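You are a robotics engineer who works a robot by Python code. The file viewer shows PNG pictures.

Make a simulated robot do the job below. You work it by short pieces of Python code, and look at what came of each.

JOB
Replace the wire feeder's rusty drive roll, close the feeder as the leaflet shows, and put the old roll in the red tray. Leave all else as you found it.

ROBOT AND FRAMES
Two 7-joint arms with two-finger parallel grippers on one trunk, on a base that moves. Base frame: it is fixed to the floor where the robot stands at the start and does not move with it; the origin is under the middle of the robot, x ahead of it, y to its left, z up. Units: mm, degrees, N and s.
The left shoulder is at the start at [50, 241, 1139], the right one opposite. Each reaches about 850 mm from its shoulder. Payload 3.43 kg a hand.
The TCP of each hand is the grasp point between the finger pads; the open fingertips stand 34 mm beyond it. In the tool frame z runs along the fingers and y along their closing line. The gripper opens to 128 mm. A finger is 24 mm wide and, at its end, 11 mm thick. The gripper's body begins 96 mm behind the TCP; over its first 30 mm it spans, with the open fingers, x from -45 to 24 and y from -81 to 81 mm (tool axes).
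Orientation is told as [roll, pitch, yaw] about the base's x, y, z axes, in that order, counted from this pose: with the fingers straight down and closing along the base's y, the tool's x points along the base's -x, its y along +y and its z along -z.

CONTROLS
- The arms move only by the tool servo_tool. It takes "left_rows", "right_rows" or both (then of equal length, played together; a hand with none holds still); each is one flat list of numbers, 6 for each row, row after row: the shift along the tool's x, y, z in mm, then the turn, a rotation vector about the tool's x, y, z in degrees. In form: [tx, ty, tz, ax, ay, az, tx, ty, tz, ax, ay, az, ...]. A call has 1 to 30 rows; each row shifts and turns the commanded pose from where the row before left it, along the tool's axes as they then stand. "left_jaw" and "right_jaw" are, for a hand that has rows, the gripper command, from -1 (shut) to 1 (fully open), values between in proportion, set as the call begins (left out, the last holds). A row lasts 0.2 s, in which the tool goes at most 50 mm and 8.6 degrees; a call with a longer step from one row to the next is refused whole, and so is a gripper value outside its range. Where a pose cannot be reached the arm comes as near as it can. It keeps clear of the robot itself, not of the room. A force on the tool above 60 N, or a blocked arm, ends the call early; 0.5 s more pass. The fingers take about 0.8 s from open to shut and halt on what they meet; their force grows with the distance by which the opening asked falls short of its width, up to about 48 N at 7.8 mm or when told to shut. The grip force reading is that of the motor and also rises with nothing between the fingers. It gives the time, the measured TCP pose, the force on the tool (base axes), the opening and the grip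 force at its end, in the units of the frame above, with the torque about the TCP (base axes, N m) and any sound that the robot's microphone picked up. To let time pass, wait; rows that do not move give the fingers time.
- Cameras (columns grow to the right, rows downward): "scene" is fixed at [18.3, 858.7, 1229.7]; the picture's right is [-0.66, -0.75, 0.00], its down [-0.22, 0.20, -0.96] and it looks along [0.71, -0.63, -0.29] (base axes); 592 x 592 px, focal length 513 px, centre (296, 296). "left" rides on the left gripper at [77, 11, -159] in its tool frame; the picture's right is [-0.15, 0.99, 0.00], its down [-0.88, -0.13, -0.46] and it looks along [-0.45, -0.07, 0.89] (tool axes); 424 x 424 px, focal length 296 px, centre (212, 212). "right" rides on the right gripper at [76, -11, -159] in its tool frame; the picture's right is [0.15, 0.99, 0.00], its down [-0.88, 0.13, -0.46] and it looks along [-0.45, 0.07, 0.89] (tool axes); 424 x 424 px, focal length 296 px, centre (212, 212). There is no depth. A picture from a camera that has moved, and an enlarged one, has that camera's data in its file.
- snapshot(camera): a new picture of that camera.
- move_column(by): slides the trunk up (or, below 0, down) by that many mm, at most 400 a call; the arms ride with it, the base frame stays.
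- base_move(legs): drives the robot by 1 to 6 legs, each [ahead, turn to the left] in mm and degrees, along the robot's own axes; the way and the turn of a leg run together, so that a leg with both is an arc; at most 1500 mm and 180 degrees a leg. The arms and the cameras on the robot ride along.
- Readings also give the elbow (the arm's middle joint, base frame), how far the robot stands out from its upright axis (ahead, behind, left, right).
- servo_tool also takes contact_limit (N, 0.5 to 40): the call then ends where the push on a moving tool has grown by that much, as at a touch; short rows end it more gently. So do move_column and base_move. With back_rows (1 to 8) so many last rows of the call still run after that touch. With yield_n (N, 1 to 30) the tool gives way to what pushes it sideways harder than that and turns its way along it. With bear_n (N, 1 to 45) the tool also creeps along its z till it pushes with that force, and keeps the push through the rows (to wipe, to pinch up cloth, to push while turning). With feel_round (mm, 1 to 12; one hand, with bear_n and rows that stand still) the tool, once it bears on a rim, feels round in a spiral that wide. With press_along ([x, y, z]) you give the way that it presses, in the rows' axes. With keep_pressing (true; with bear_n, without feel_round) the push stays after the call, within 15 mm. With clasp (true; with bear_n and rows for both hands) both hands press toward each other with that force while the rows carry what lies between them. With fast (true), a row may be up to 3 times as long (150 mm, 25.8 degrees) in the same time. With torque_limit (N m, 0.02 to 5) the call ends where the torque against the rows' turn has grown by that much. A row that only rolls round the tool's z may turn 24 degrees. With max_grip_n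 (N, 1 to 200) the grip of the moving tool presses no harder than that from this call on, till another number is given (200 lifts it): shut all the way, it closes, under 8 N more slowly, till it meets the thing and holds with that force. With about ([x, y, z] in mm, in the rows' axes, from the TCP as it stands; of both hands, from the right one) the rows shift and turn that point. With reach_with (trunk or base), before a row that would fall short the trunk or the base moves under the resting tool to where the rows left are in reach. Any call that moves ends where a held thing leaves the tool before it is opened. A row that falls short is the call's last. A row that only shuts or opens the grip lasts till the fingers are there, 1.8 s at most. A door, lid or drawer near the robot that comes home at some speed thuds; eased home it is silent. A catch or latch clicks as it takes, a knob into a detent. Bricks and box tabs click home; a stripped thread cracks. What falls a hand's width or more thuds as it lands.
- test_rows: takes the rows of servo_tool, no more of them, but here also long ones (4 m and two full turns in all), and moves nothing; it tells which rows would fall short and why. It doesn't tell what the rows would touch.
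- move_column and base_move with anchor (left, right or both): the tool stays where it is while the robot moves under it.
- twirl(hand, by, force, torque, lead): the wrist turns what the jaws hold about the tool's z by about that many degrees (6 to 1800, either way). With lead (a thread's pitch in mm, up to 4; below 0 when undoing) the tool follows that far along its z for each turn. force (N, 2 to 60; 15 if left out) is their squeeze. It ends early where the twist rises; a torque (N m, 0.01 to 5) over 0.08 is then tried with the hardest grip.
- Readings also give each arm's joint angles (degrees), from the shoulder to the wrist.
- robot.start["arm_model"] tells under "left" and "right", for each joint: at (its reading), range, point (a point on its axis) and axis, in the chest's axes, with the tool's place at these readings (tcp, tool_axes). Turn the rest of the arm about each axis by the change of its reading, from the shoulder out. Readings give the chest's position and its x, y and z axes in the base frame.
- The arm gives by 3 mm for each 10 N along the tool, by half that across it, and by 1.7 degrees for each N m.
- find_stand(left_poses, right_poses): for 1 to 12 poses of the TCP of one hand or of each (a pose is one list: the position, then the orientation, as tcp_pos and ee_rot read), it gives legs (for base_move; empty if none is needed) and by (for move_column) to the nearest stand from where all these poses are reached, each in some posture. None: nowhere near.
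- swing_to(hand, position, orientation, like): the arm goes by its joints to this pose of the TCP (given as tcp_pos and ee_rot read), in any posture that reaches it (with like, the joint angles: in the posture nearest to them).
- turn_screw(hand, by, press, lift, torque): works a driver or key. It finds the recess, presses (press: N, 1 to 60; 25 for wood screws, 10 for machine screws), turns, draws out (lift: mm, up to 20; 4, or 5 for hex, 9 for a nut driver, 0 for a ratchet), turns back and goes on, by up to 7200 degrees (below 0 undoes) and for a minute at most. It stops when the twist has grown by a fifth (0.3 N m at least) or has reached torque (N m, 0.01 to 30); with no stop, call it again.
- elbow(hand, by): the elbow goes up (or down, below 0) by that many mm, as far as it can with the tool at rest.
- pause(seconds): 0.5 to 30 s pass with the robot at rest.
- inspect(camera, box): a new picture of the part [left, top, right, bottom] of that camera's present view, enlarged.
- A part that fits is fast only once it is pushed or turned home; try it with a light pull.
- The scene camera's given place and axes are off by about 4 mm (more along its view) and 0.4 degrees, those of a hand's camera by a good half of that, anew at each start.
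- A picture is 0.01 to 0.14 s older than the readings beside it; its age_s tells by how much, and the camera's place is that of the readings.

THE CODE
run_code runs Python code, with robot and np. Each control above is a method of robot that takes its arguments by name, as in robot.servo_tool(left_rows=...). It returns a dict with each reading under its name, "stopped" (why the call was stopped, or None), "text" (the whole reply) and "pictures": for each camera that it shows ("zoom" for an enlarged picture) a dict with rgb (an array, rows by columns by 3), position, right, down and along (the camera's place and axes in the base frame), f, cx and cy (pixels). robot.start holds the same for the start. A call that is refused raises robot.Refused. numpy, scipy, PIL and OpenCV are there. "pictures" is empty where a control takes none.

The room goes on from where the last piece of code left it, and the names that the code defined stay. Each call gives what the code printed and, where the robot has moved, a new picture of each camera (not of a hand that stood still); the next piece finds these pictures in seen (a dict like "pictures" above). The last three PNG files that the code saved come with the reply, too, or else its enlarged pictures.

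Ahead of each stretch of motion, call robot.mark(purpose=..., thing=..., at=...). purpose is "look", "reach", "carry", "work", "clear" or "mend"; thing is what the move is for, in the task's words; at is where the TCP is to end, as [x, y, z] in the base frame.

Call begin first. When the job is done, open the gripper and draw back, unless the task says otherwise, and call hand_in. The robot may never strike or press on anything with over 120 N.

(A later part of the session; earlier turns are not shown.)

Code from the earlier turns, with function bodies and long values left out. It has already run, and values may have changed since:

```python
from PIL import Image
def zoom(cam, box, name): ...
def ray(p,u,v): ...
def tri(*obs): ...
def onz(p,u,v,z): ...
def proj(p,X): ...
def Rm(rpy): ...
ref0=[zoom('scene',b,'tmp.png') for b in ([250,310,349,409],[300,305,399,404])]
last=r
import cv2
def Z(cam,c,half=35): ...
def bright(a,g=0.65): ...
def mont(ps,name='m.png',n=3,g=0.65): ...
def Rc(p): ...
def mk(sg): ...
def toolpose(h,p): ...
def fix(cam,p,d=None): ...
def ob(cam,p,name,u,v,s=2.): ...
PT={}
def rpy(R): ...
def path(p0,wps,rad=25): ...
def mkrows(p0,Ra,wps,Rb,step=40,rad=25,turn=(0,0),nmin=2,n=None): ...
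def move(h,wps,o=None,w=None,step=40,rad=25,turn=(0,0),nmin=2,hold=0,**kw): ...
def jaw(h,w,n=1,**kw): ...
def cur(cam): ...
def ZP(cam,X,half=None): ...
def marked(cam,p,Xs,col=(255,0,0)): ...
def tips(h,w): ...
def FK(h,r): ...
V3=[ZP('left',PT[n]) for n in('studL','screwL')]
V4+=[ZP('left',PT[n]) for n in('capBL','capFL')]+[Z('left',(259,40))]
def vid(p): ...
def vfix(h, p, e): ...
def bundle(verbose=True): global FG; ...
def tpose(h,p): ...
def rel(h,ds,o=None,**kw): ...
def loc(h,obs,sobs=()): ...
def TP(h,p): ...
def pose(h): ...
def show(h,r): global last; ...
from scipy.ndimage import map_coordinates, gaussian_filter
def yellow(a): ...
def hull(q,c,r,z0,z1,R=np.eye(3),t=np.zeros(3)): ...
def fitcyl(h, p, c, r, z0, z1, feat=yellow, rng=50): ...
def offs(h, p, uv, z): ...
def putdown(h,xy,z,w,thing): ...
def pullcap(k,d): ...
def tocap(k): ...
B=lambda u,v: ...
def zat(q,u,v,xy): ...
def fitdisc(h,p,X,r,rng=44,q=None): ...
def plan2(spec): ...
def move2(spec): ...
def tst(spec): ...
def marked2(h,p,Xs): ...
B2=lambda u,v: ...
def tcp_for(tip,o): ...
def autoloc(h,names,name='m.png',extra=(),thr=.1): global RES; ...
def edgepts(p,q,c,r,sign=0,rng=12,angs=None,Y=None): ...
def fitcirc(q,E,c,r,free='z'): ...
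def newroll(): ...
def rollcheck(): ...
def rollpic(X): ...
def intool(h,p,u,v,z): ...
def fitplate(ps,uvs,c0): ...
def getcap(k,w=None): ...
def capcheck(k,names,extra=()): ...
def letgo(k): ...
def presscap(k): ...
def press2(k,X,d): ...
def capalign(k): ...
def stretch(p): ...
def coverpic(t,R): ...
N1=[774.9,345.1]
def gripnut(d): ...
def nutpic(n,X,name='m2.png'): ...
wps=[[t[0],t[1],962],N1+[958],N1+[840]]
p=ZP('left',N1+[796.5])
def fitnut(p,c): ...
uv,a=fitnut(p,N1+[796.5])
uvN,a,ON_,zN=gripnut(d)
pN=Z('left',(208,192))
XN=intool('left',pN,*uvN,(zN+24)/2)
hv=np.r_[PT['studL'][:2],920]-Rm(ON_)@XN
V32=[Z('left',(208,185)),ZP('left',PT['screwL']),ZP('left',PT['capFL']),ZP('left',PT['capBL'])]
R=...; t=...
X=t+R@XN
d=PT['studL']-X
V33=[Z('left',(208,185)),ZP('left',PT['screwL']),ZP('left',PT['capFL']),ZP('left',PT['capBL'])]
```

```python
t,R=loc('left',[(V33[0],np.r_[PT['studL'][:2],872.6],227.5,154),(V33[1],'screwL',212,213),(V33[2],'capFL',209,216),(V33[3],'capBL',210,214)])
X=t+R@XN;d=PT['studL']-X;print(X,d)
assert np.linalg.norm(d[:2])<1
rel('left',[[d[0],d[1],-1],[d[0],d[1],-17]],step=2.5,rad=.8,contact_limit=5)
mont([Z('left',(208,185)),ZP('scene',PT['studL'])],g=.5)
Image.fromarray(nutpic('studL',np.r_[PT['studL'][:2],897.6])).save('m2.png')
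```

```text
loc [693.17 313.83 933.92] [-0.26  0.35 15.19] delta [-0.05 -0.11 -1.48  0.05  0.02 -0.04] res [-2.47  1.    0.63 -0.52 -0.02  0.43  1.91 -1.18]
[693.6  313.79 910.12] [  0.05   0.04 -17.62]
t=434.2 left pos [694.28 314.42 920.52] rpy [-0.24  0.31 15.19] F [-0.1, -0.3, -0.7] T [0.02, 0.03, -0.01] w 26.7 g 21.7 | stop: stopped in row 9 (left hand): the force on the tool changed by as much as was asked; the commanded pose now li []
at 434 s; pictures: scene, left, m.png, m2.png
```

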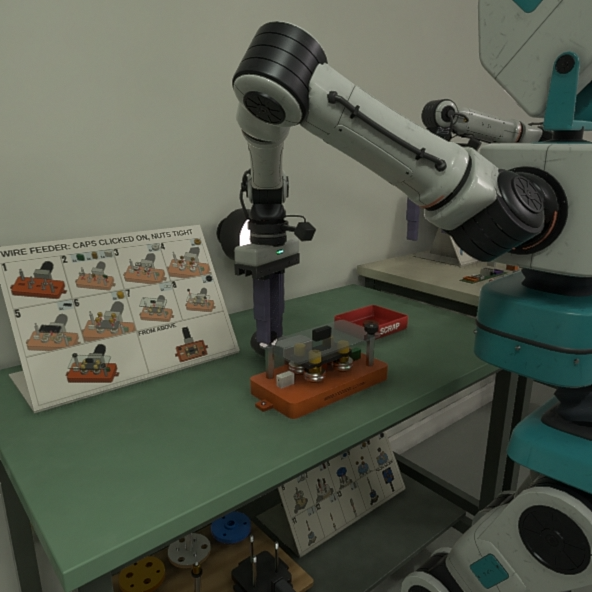

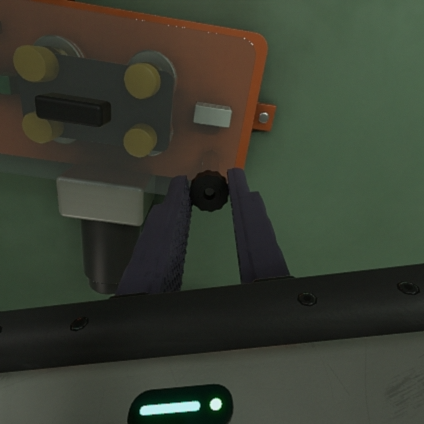

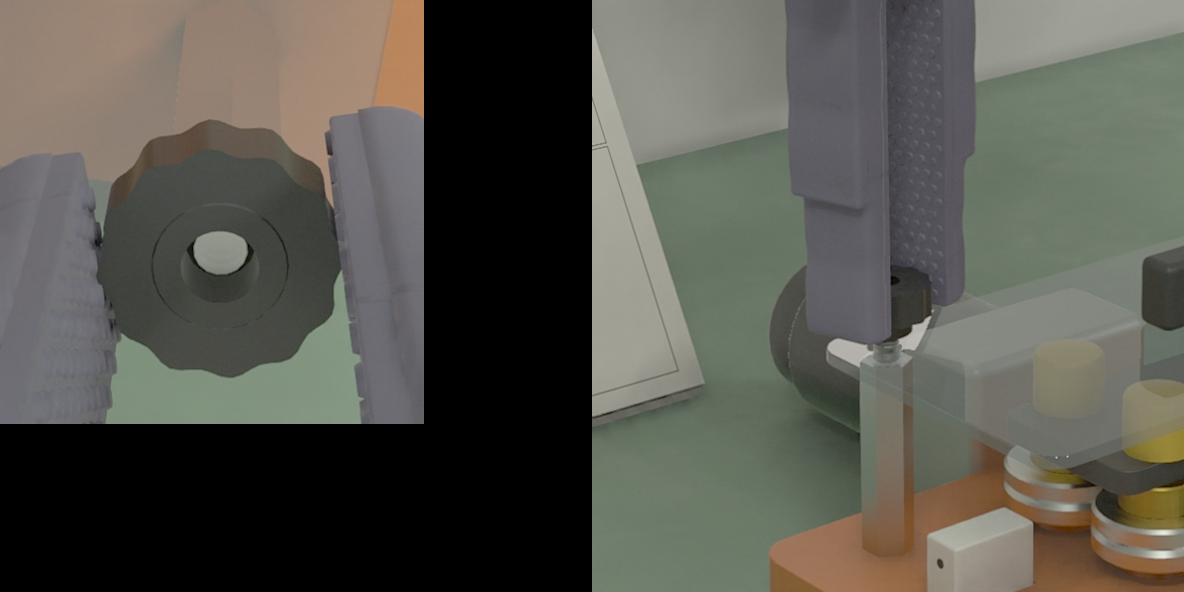

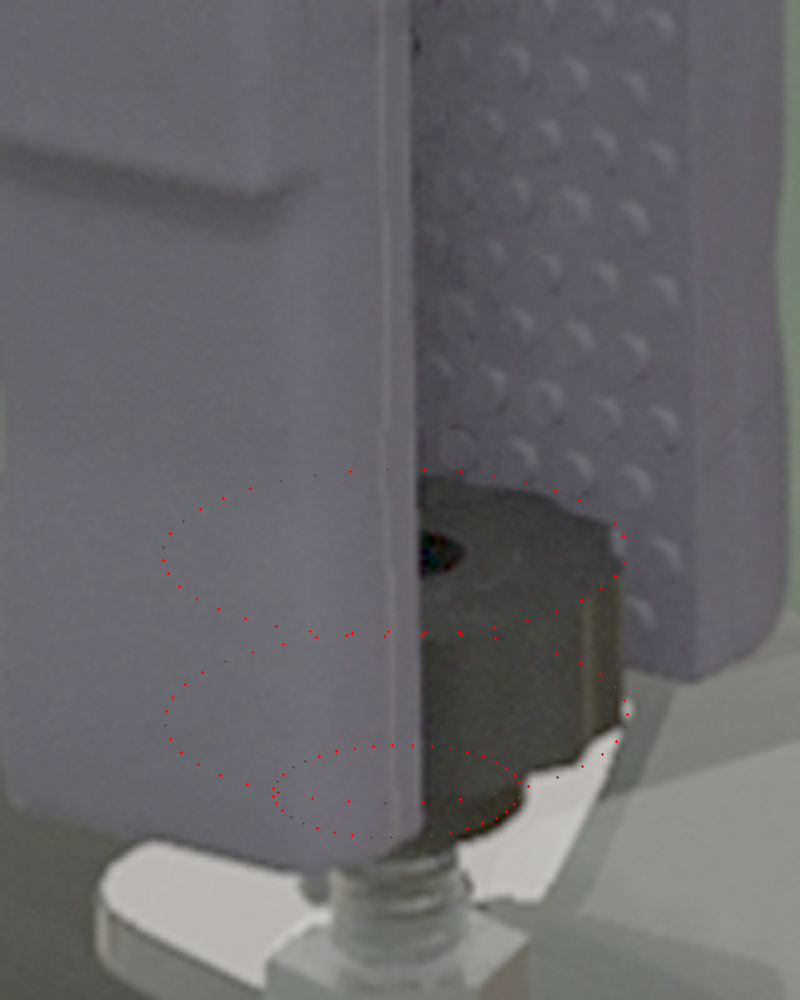

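```python
robot.mark(purpose='work',thing='rear cover nut',at=[693.7,313.8,916.5])
r=robot.twirl(hand='left',by=1800,force=15,torque=0.7,lead=1.25)
show('left',r);print(last['left_joint angles'])
mont([Z('left',(208,185)),ZP('scene',PT['studL'])],g=.5)
```

```text
t=490.9 left pos [695.05 313.28 916.05] rpy [ -0.45   0.12 163.97] F [-1.01, 0.94, -0.06] T [-0.04, -0.01, 0.0] w 42.4 g 0.1 | stop:  ['fingers rolled: 1470.0', 'strokes: 9']
[-48.3, 123.5, 39.9, 113.4, 105.0, -69.9, -151.9]
at 491 s; pictures: scene, left, m.png
```

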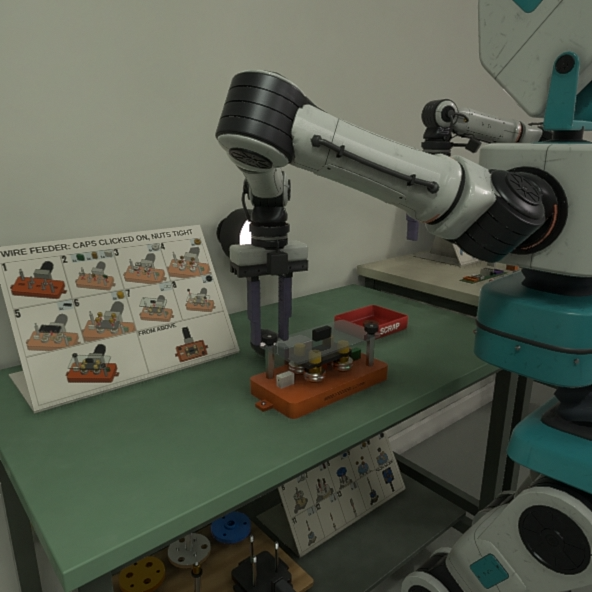

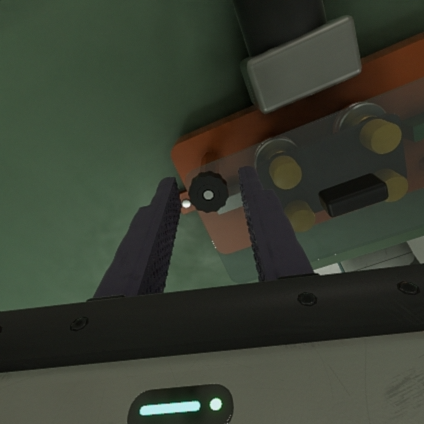

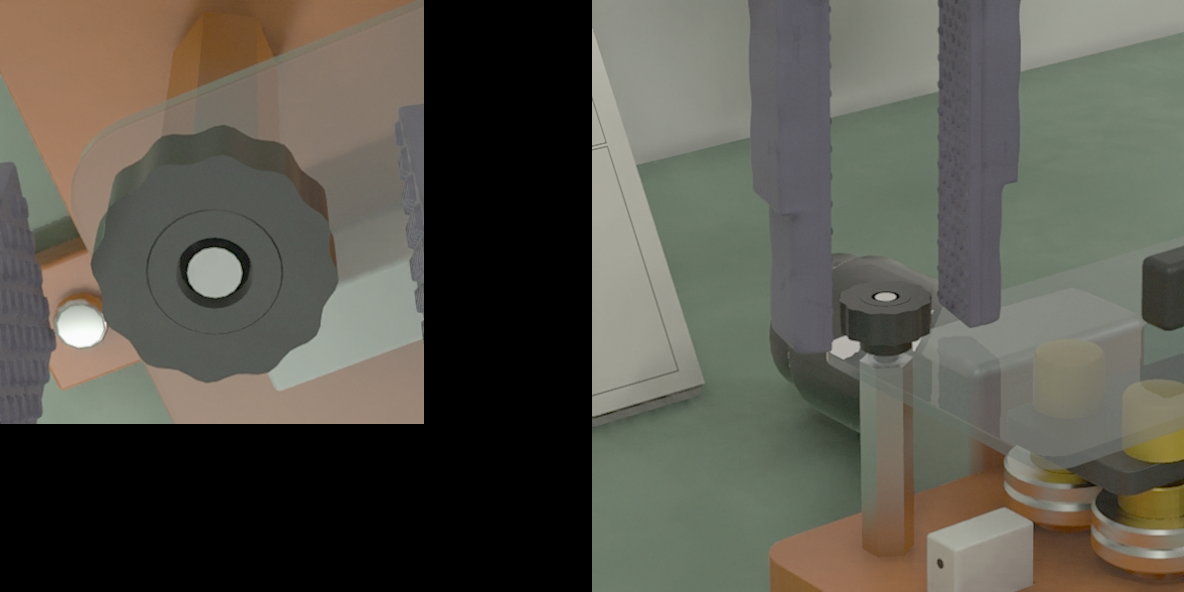

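```python
print(last['text'][-200:])
r=robot.twirl(hand='left',by=120,force=15,torque=0.7,lead=1.25)
show('left',r);print(last['left_joint angles'])
mont([Z('left',(208,185)),ZP('scene',PT['studL'])],g=.5)
```

```text
.4]
stands out: [507.0, 280.0, 567.0, 497.0]
chest position: [284.9, 0.6, 1140.6]
chest axes: [[1.0, 0.0066, -0.0001], [-0.0066, 1.0, 0.0001], [0.0001, -0.0001, 1.0]]
fingers rolled: 1470.0
strokes: 9
t=501.4 left pos [695.21 314.87 916.15] rpy [ -0.54   0.21 163.88] F [-0.52, -0.41, -0.3] T [-0.01, -0.01, 0.03] w 41.7 g 0.1 | stop:  ['fingers rolled: 120.0', 'strokes: 2']
[-47.4, 123.7, 38.7, 113.5, 105.3, -69.3, -152.3]
at 501 s; pictures: scene, m.png
```

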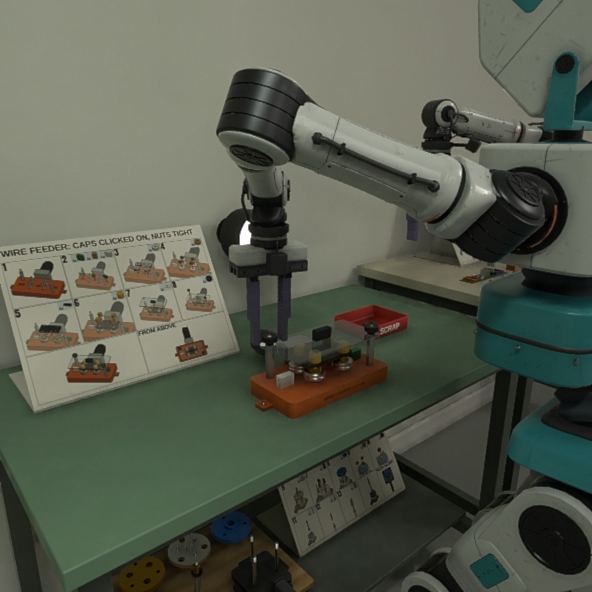

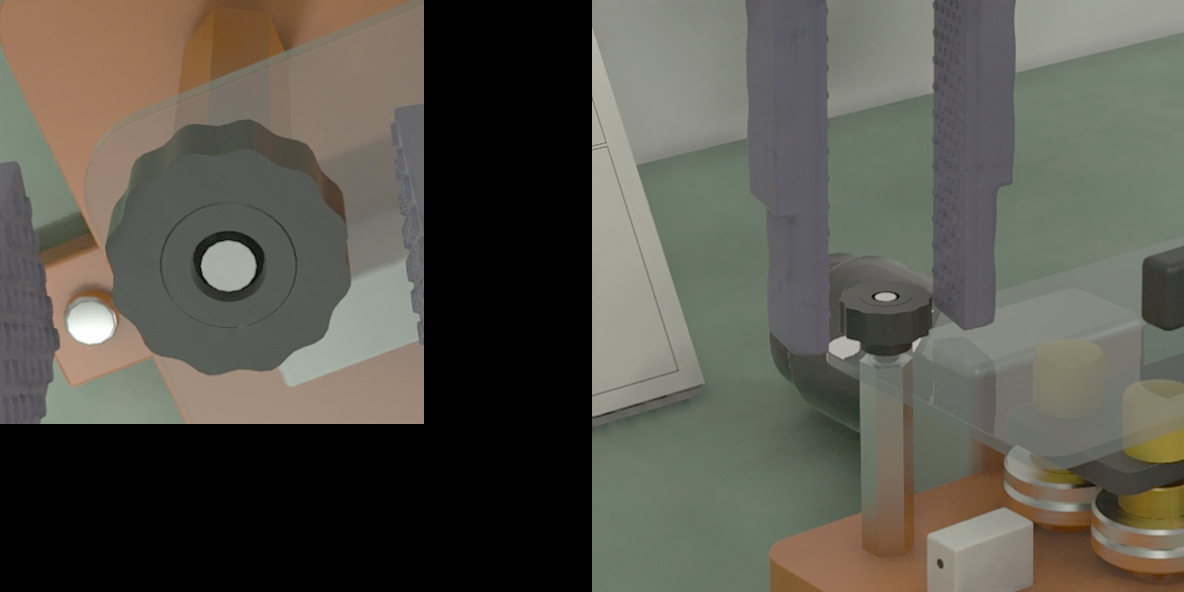

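```python
pa=Z('left',(208,185))
rel('left',[-0.3,-0.6,0],w=0,nmin=2,hold=3,max_grip_n=200)
r=robot.servo_tool(left_rows=[0,0,0,0,0,1.5]*10,torque_limit=0.5)
show('left',r);print(r['stopped'],last['left_joint angles'])
mont([pa,Z('left',(208,185))],g=.5)
```

```text
t=502.9 left pos [695.72 313.85 916.02] rpy [ -0.56   0.14 163.91] F [-0.48, 0.18, 0.46] T [0.18, 0.01, 0.0] w 26.1 g 48.1 | stop:  []
t=507.4 left pos [694.63 313.78 915.7 ] rpy [ -0.24   0.15 150.04] F [2.1, -2.9, -0.8] T [-0.27, 0.08, 0.48] w 26.1 g 47.9 | stop:  []
None [-48.0, 123.2, 39.5, 113.5, 105.1, -69.7, -166.1]
at 507 s; pictures: scene, left, m.png
```

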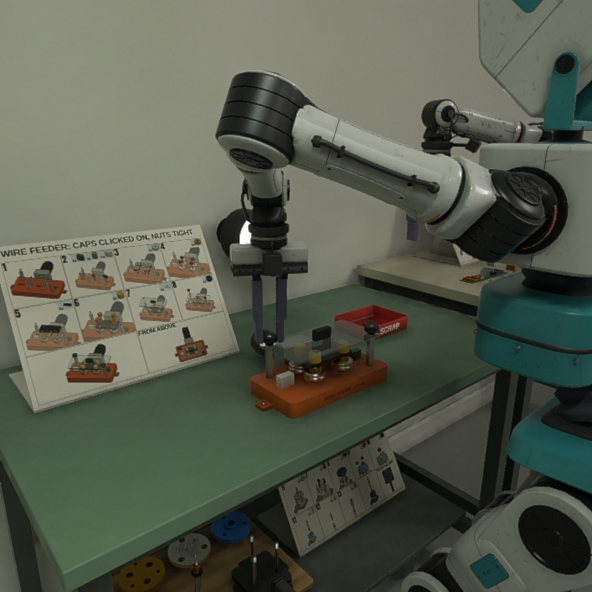

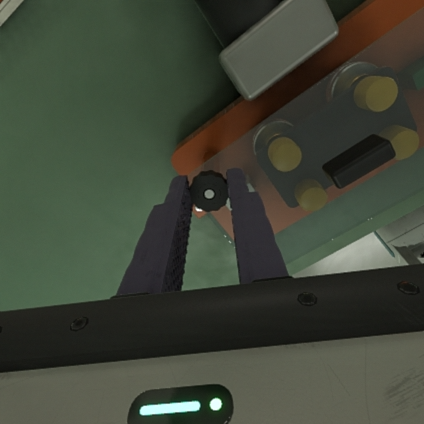

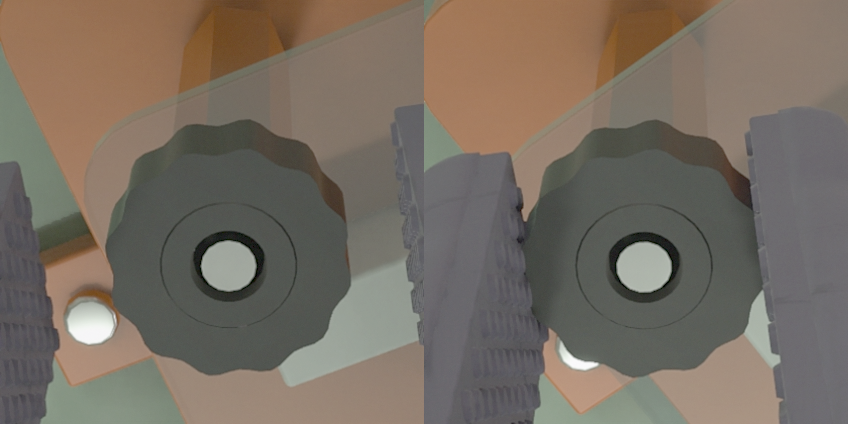

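```python
def nutheight(p,uv):
    q=fix('left',p);t,R=toolpose('left',p);z=t[2]-23.7;c=onz(q,*uv,z)
    E=edgepts(p,q,c,3.05,sign=-1,rng=4);xs,m=fitcirc(q,E,c,3.05,'r')
    E=edgepts(p,q,c,4.3,sign=1,rng=3);xn,m2=fitcirc(q,E,c,4.3,'r')
    o,d=ray(q,*uv);h=d[:2]/np.linalg.norm(d[:2])
    return round(float((xn[:2]-xs[:2])@h*abs(d[2])/np.linalg.norm(d[:2])),3),round(m,3),round(m2,3)
print('start, rear nut top above stud tip',nutheight(V3[0],(210.5,206)))
print('after one turn loose',nutheight(V4[0],(221.5,219)))
print('before last turn',nutheight(pa,(229,265.5)))
print('now',[nutheight(Z('left',(208,185)),(220,266.5)) for _ in range(2)])
```

```text
start, rear nut top above stud tip (0.173, np.float64(0.015), np.float64(0.042))
after one turn loose (1.293, np.float64(0.012), np.float64(0.04))
before last turn (0.166, np.float64(0.013), np.float64(0.014))
now [(0.153, np.float64(0.016), np.float64(0.013)), (0.152, np.float64(0.015), np.float64(0.012))]
at 507 s; pictures: 1469_zoom.png, 1470_zoom.png
```

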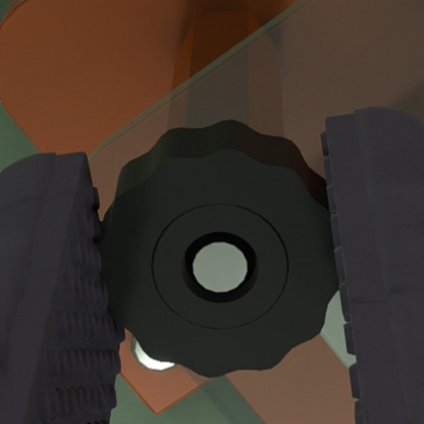

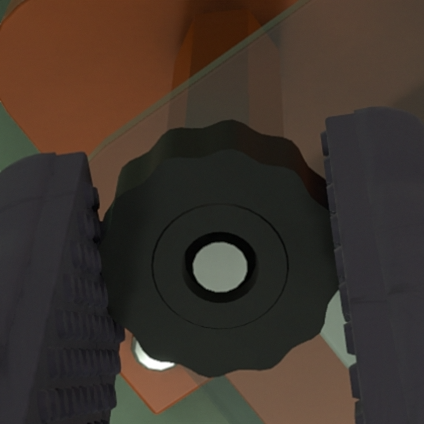

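```python
robot.mark(purpose='clear',thing='wire feeder',at=[670,330,1055])
jaw('left',60)
t,R=pose('left')
move('left',[[t[0],t[1],985],[670,330,1055]],[0,0,185],rad=25,turn=(30,0))
chk=[robot.inspect(camera='scene',box=b)['pictures']['zoom'] for b in ([250,310,349,409],[300,305,399,404])]
mont(chk+ref0,'m2.png',n=2)
mont([Z('right',(262,193),60)])
```

```text
t=508.4 left pos [693.67 314.6  915.24] rpy [ -0.34   0.09 148.78] F [0.6, -0.91, 0.05] T [-0.02, -0.01, 0.01] w 60.2 g 0.1 | stop:  []
t=510.5 left pos [ 669.54  328.83 1055.83] rpy [  -0.11    0.16 -174.82] F [0.1, 0.3, -0.2] T [-0.02, 0.01, 0.0] w 60.2 g 0.1 | stop:  []
at 510 s; pictures: scene, left, m2.png, m.png
```

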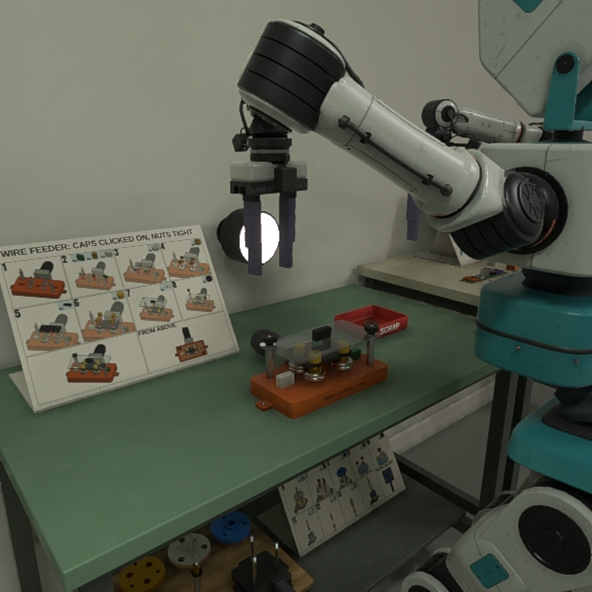

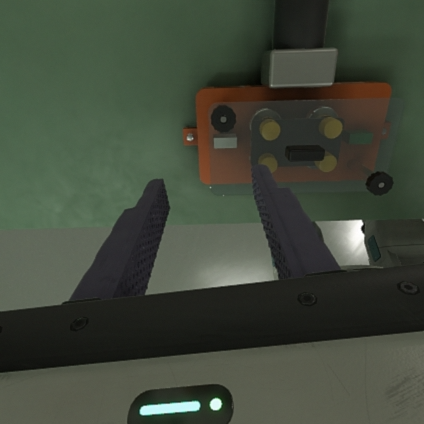

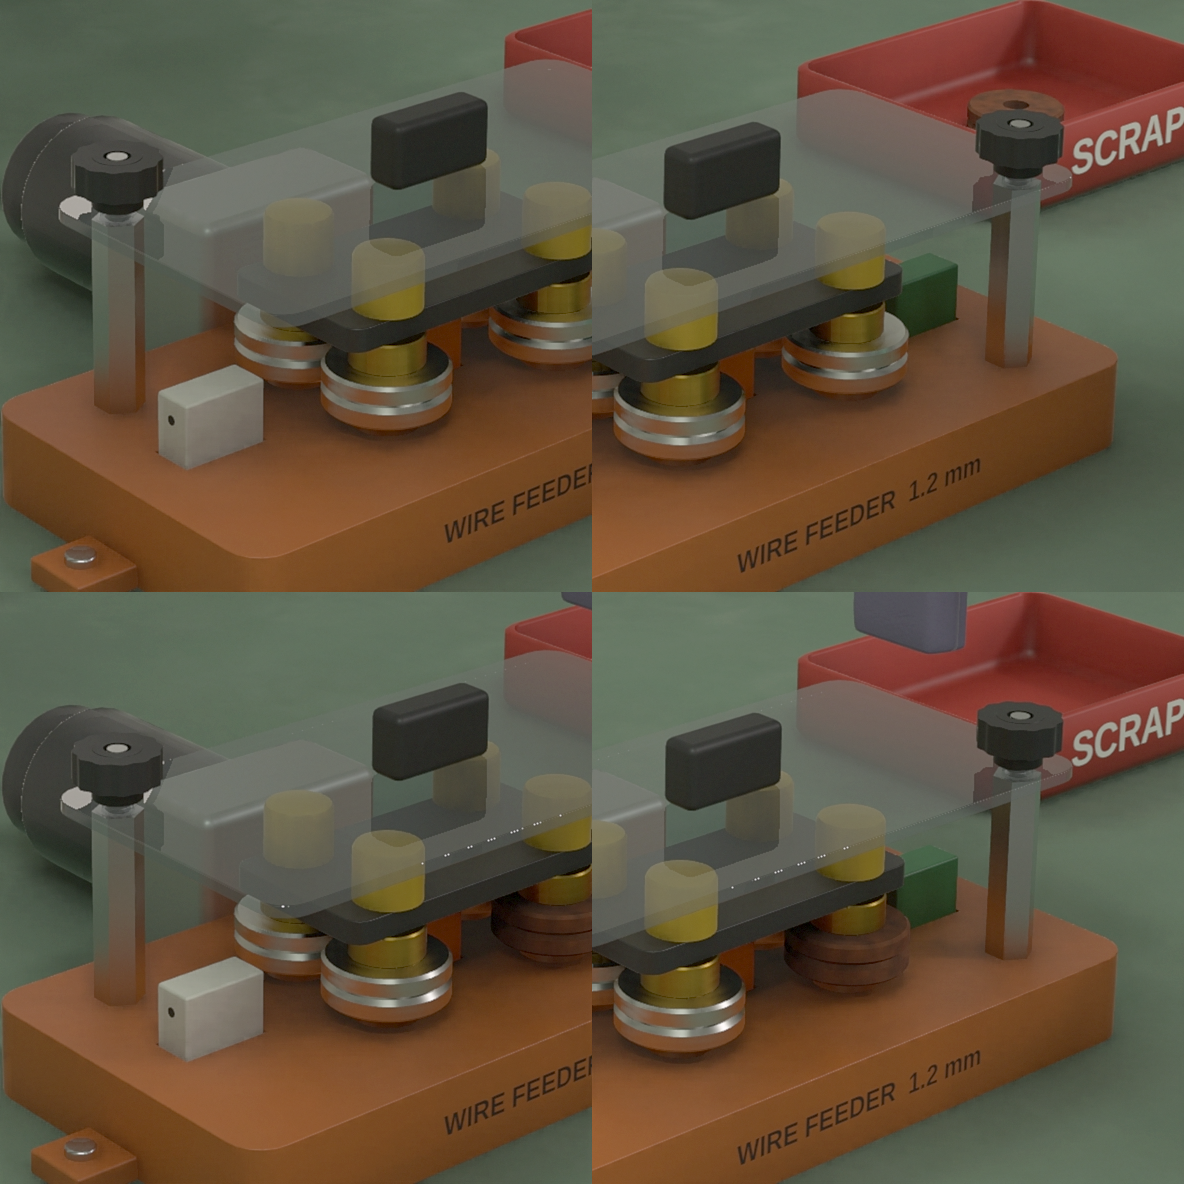

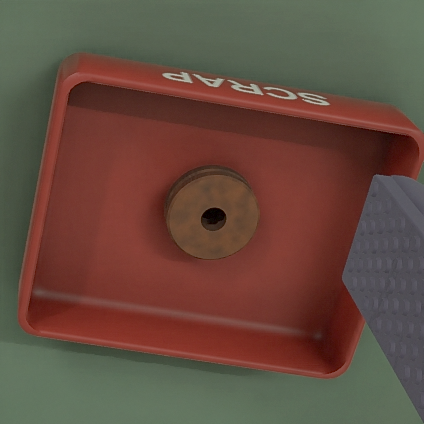

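Request:
hand_in()

```text
Handed in.
```

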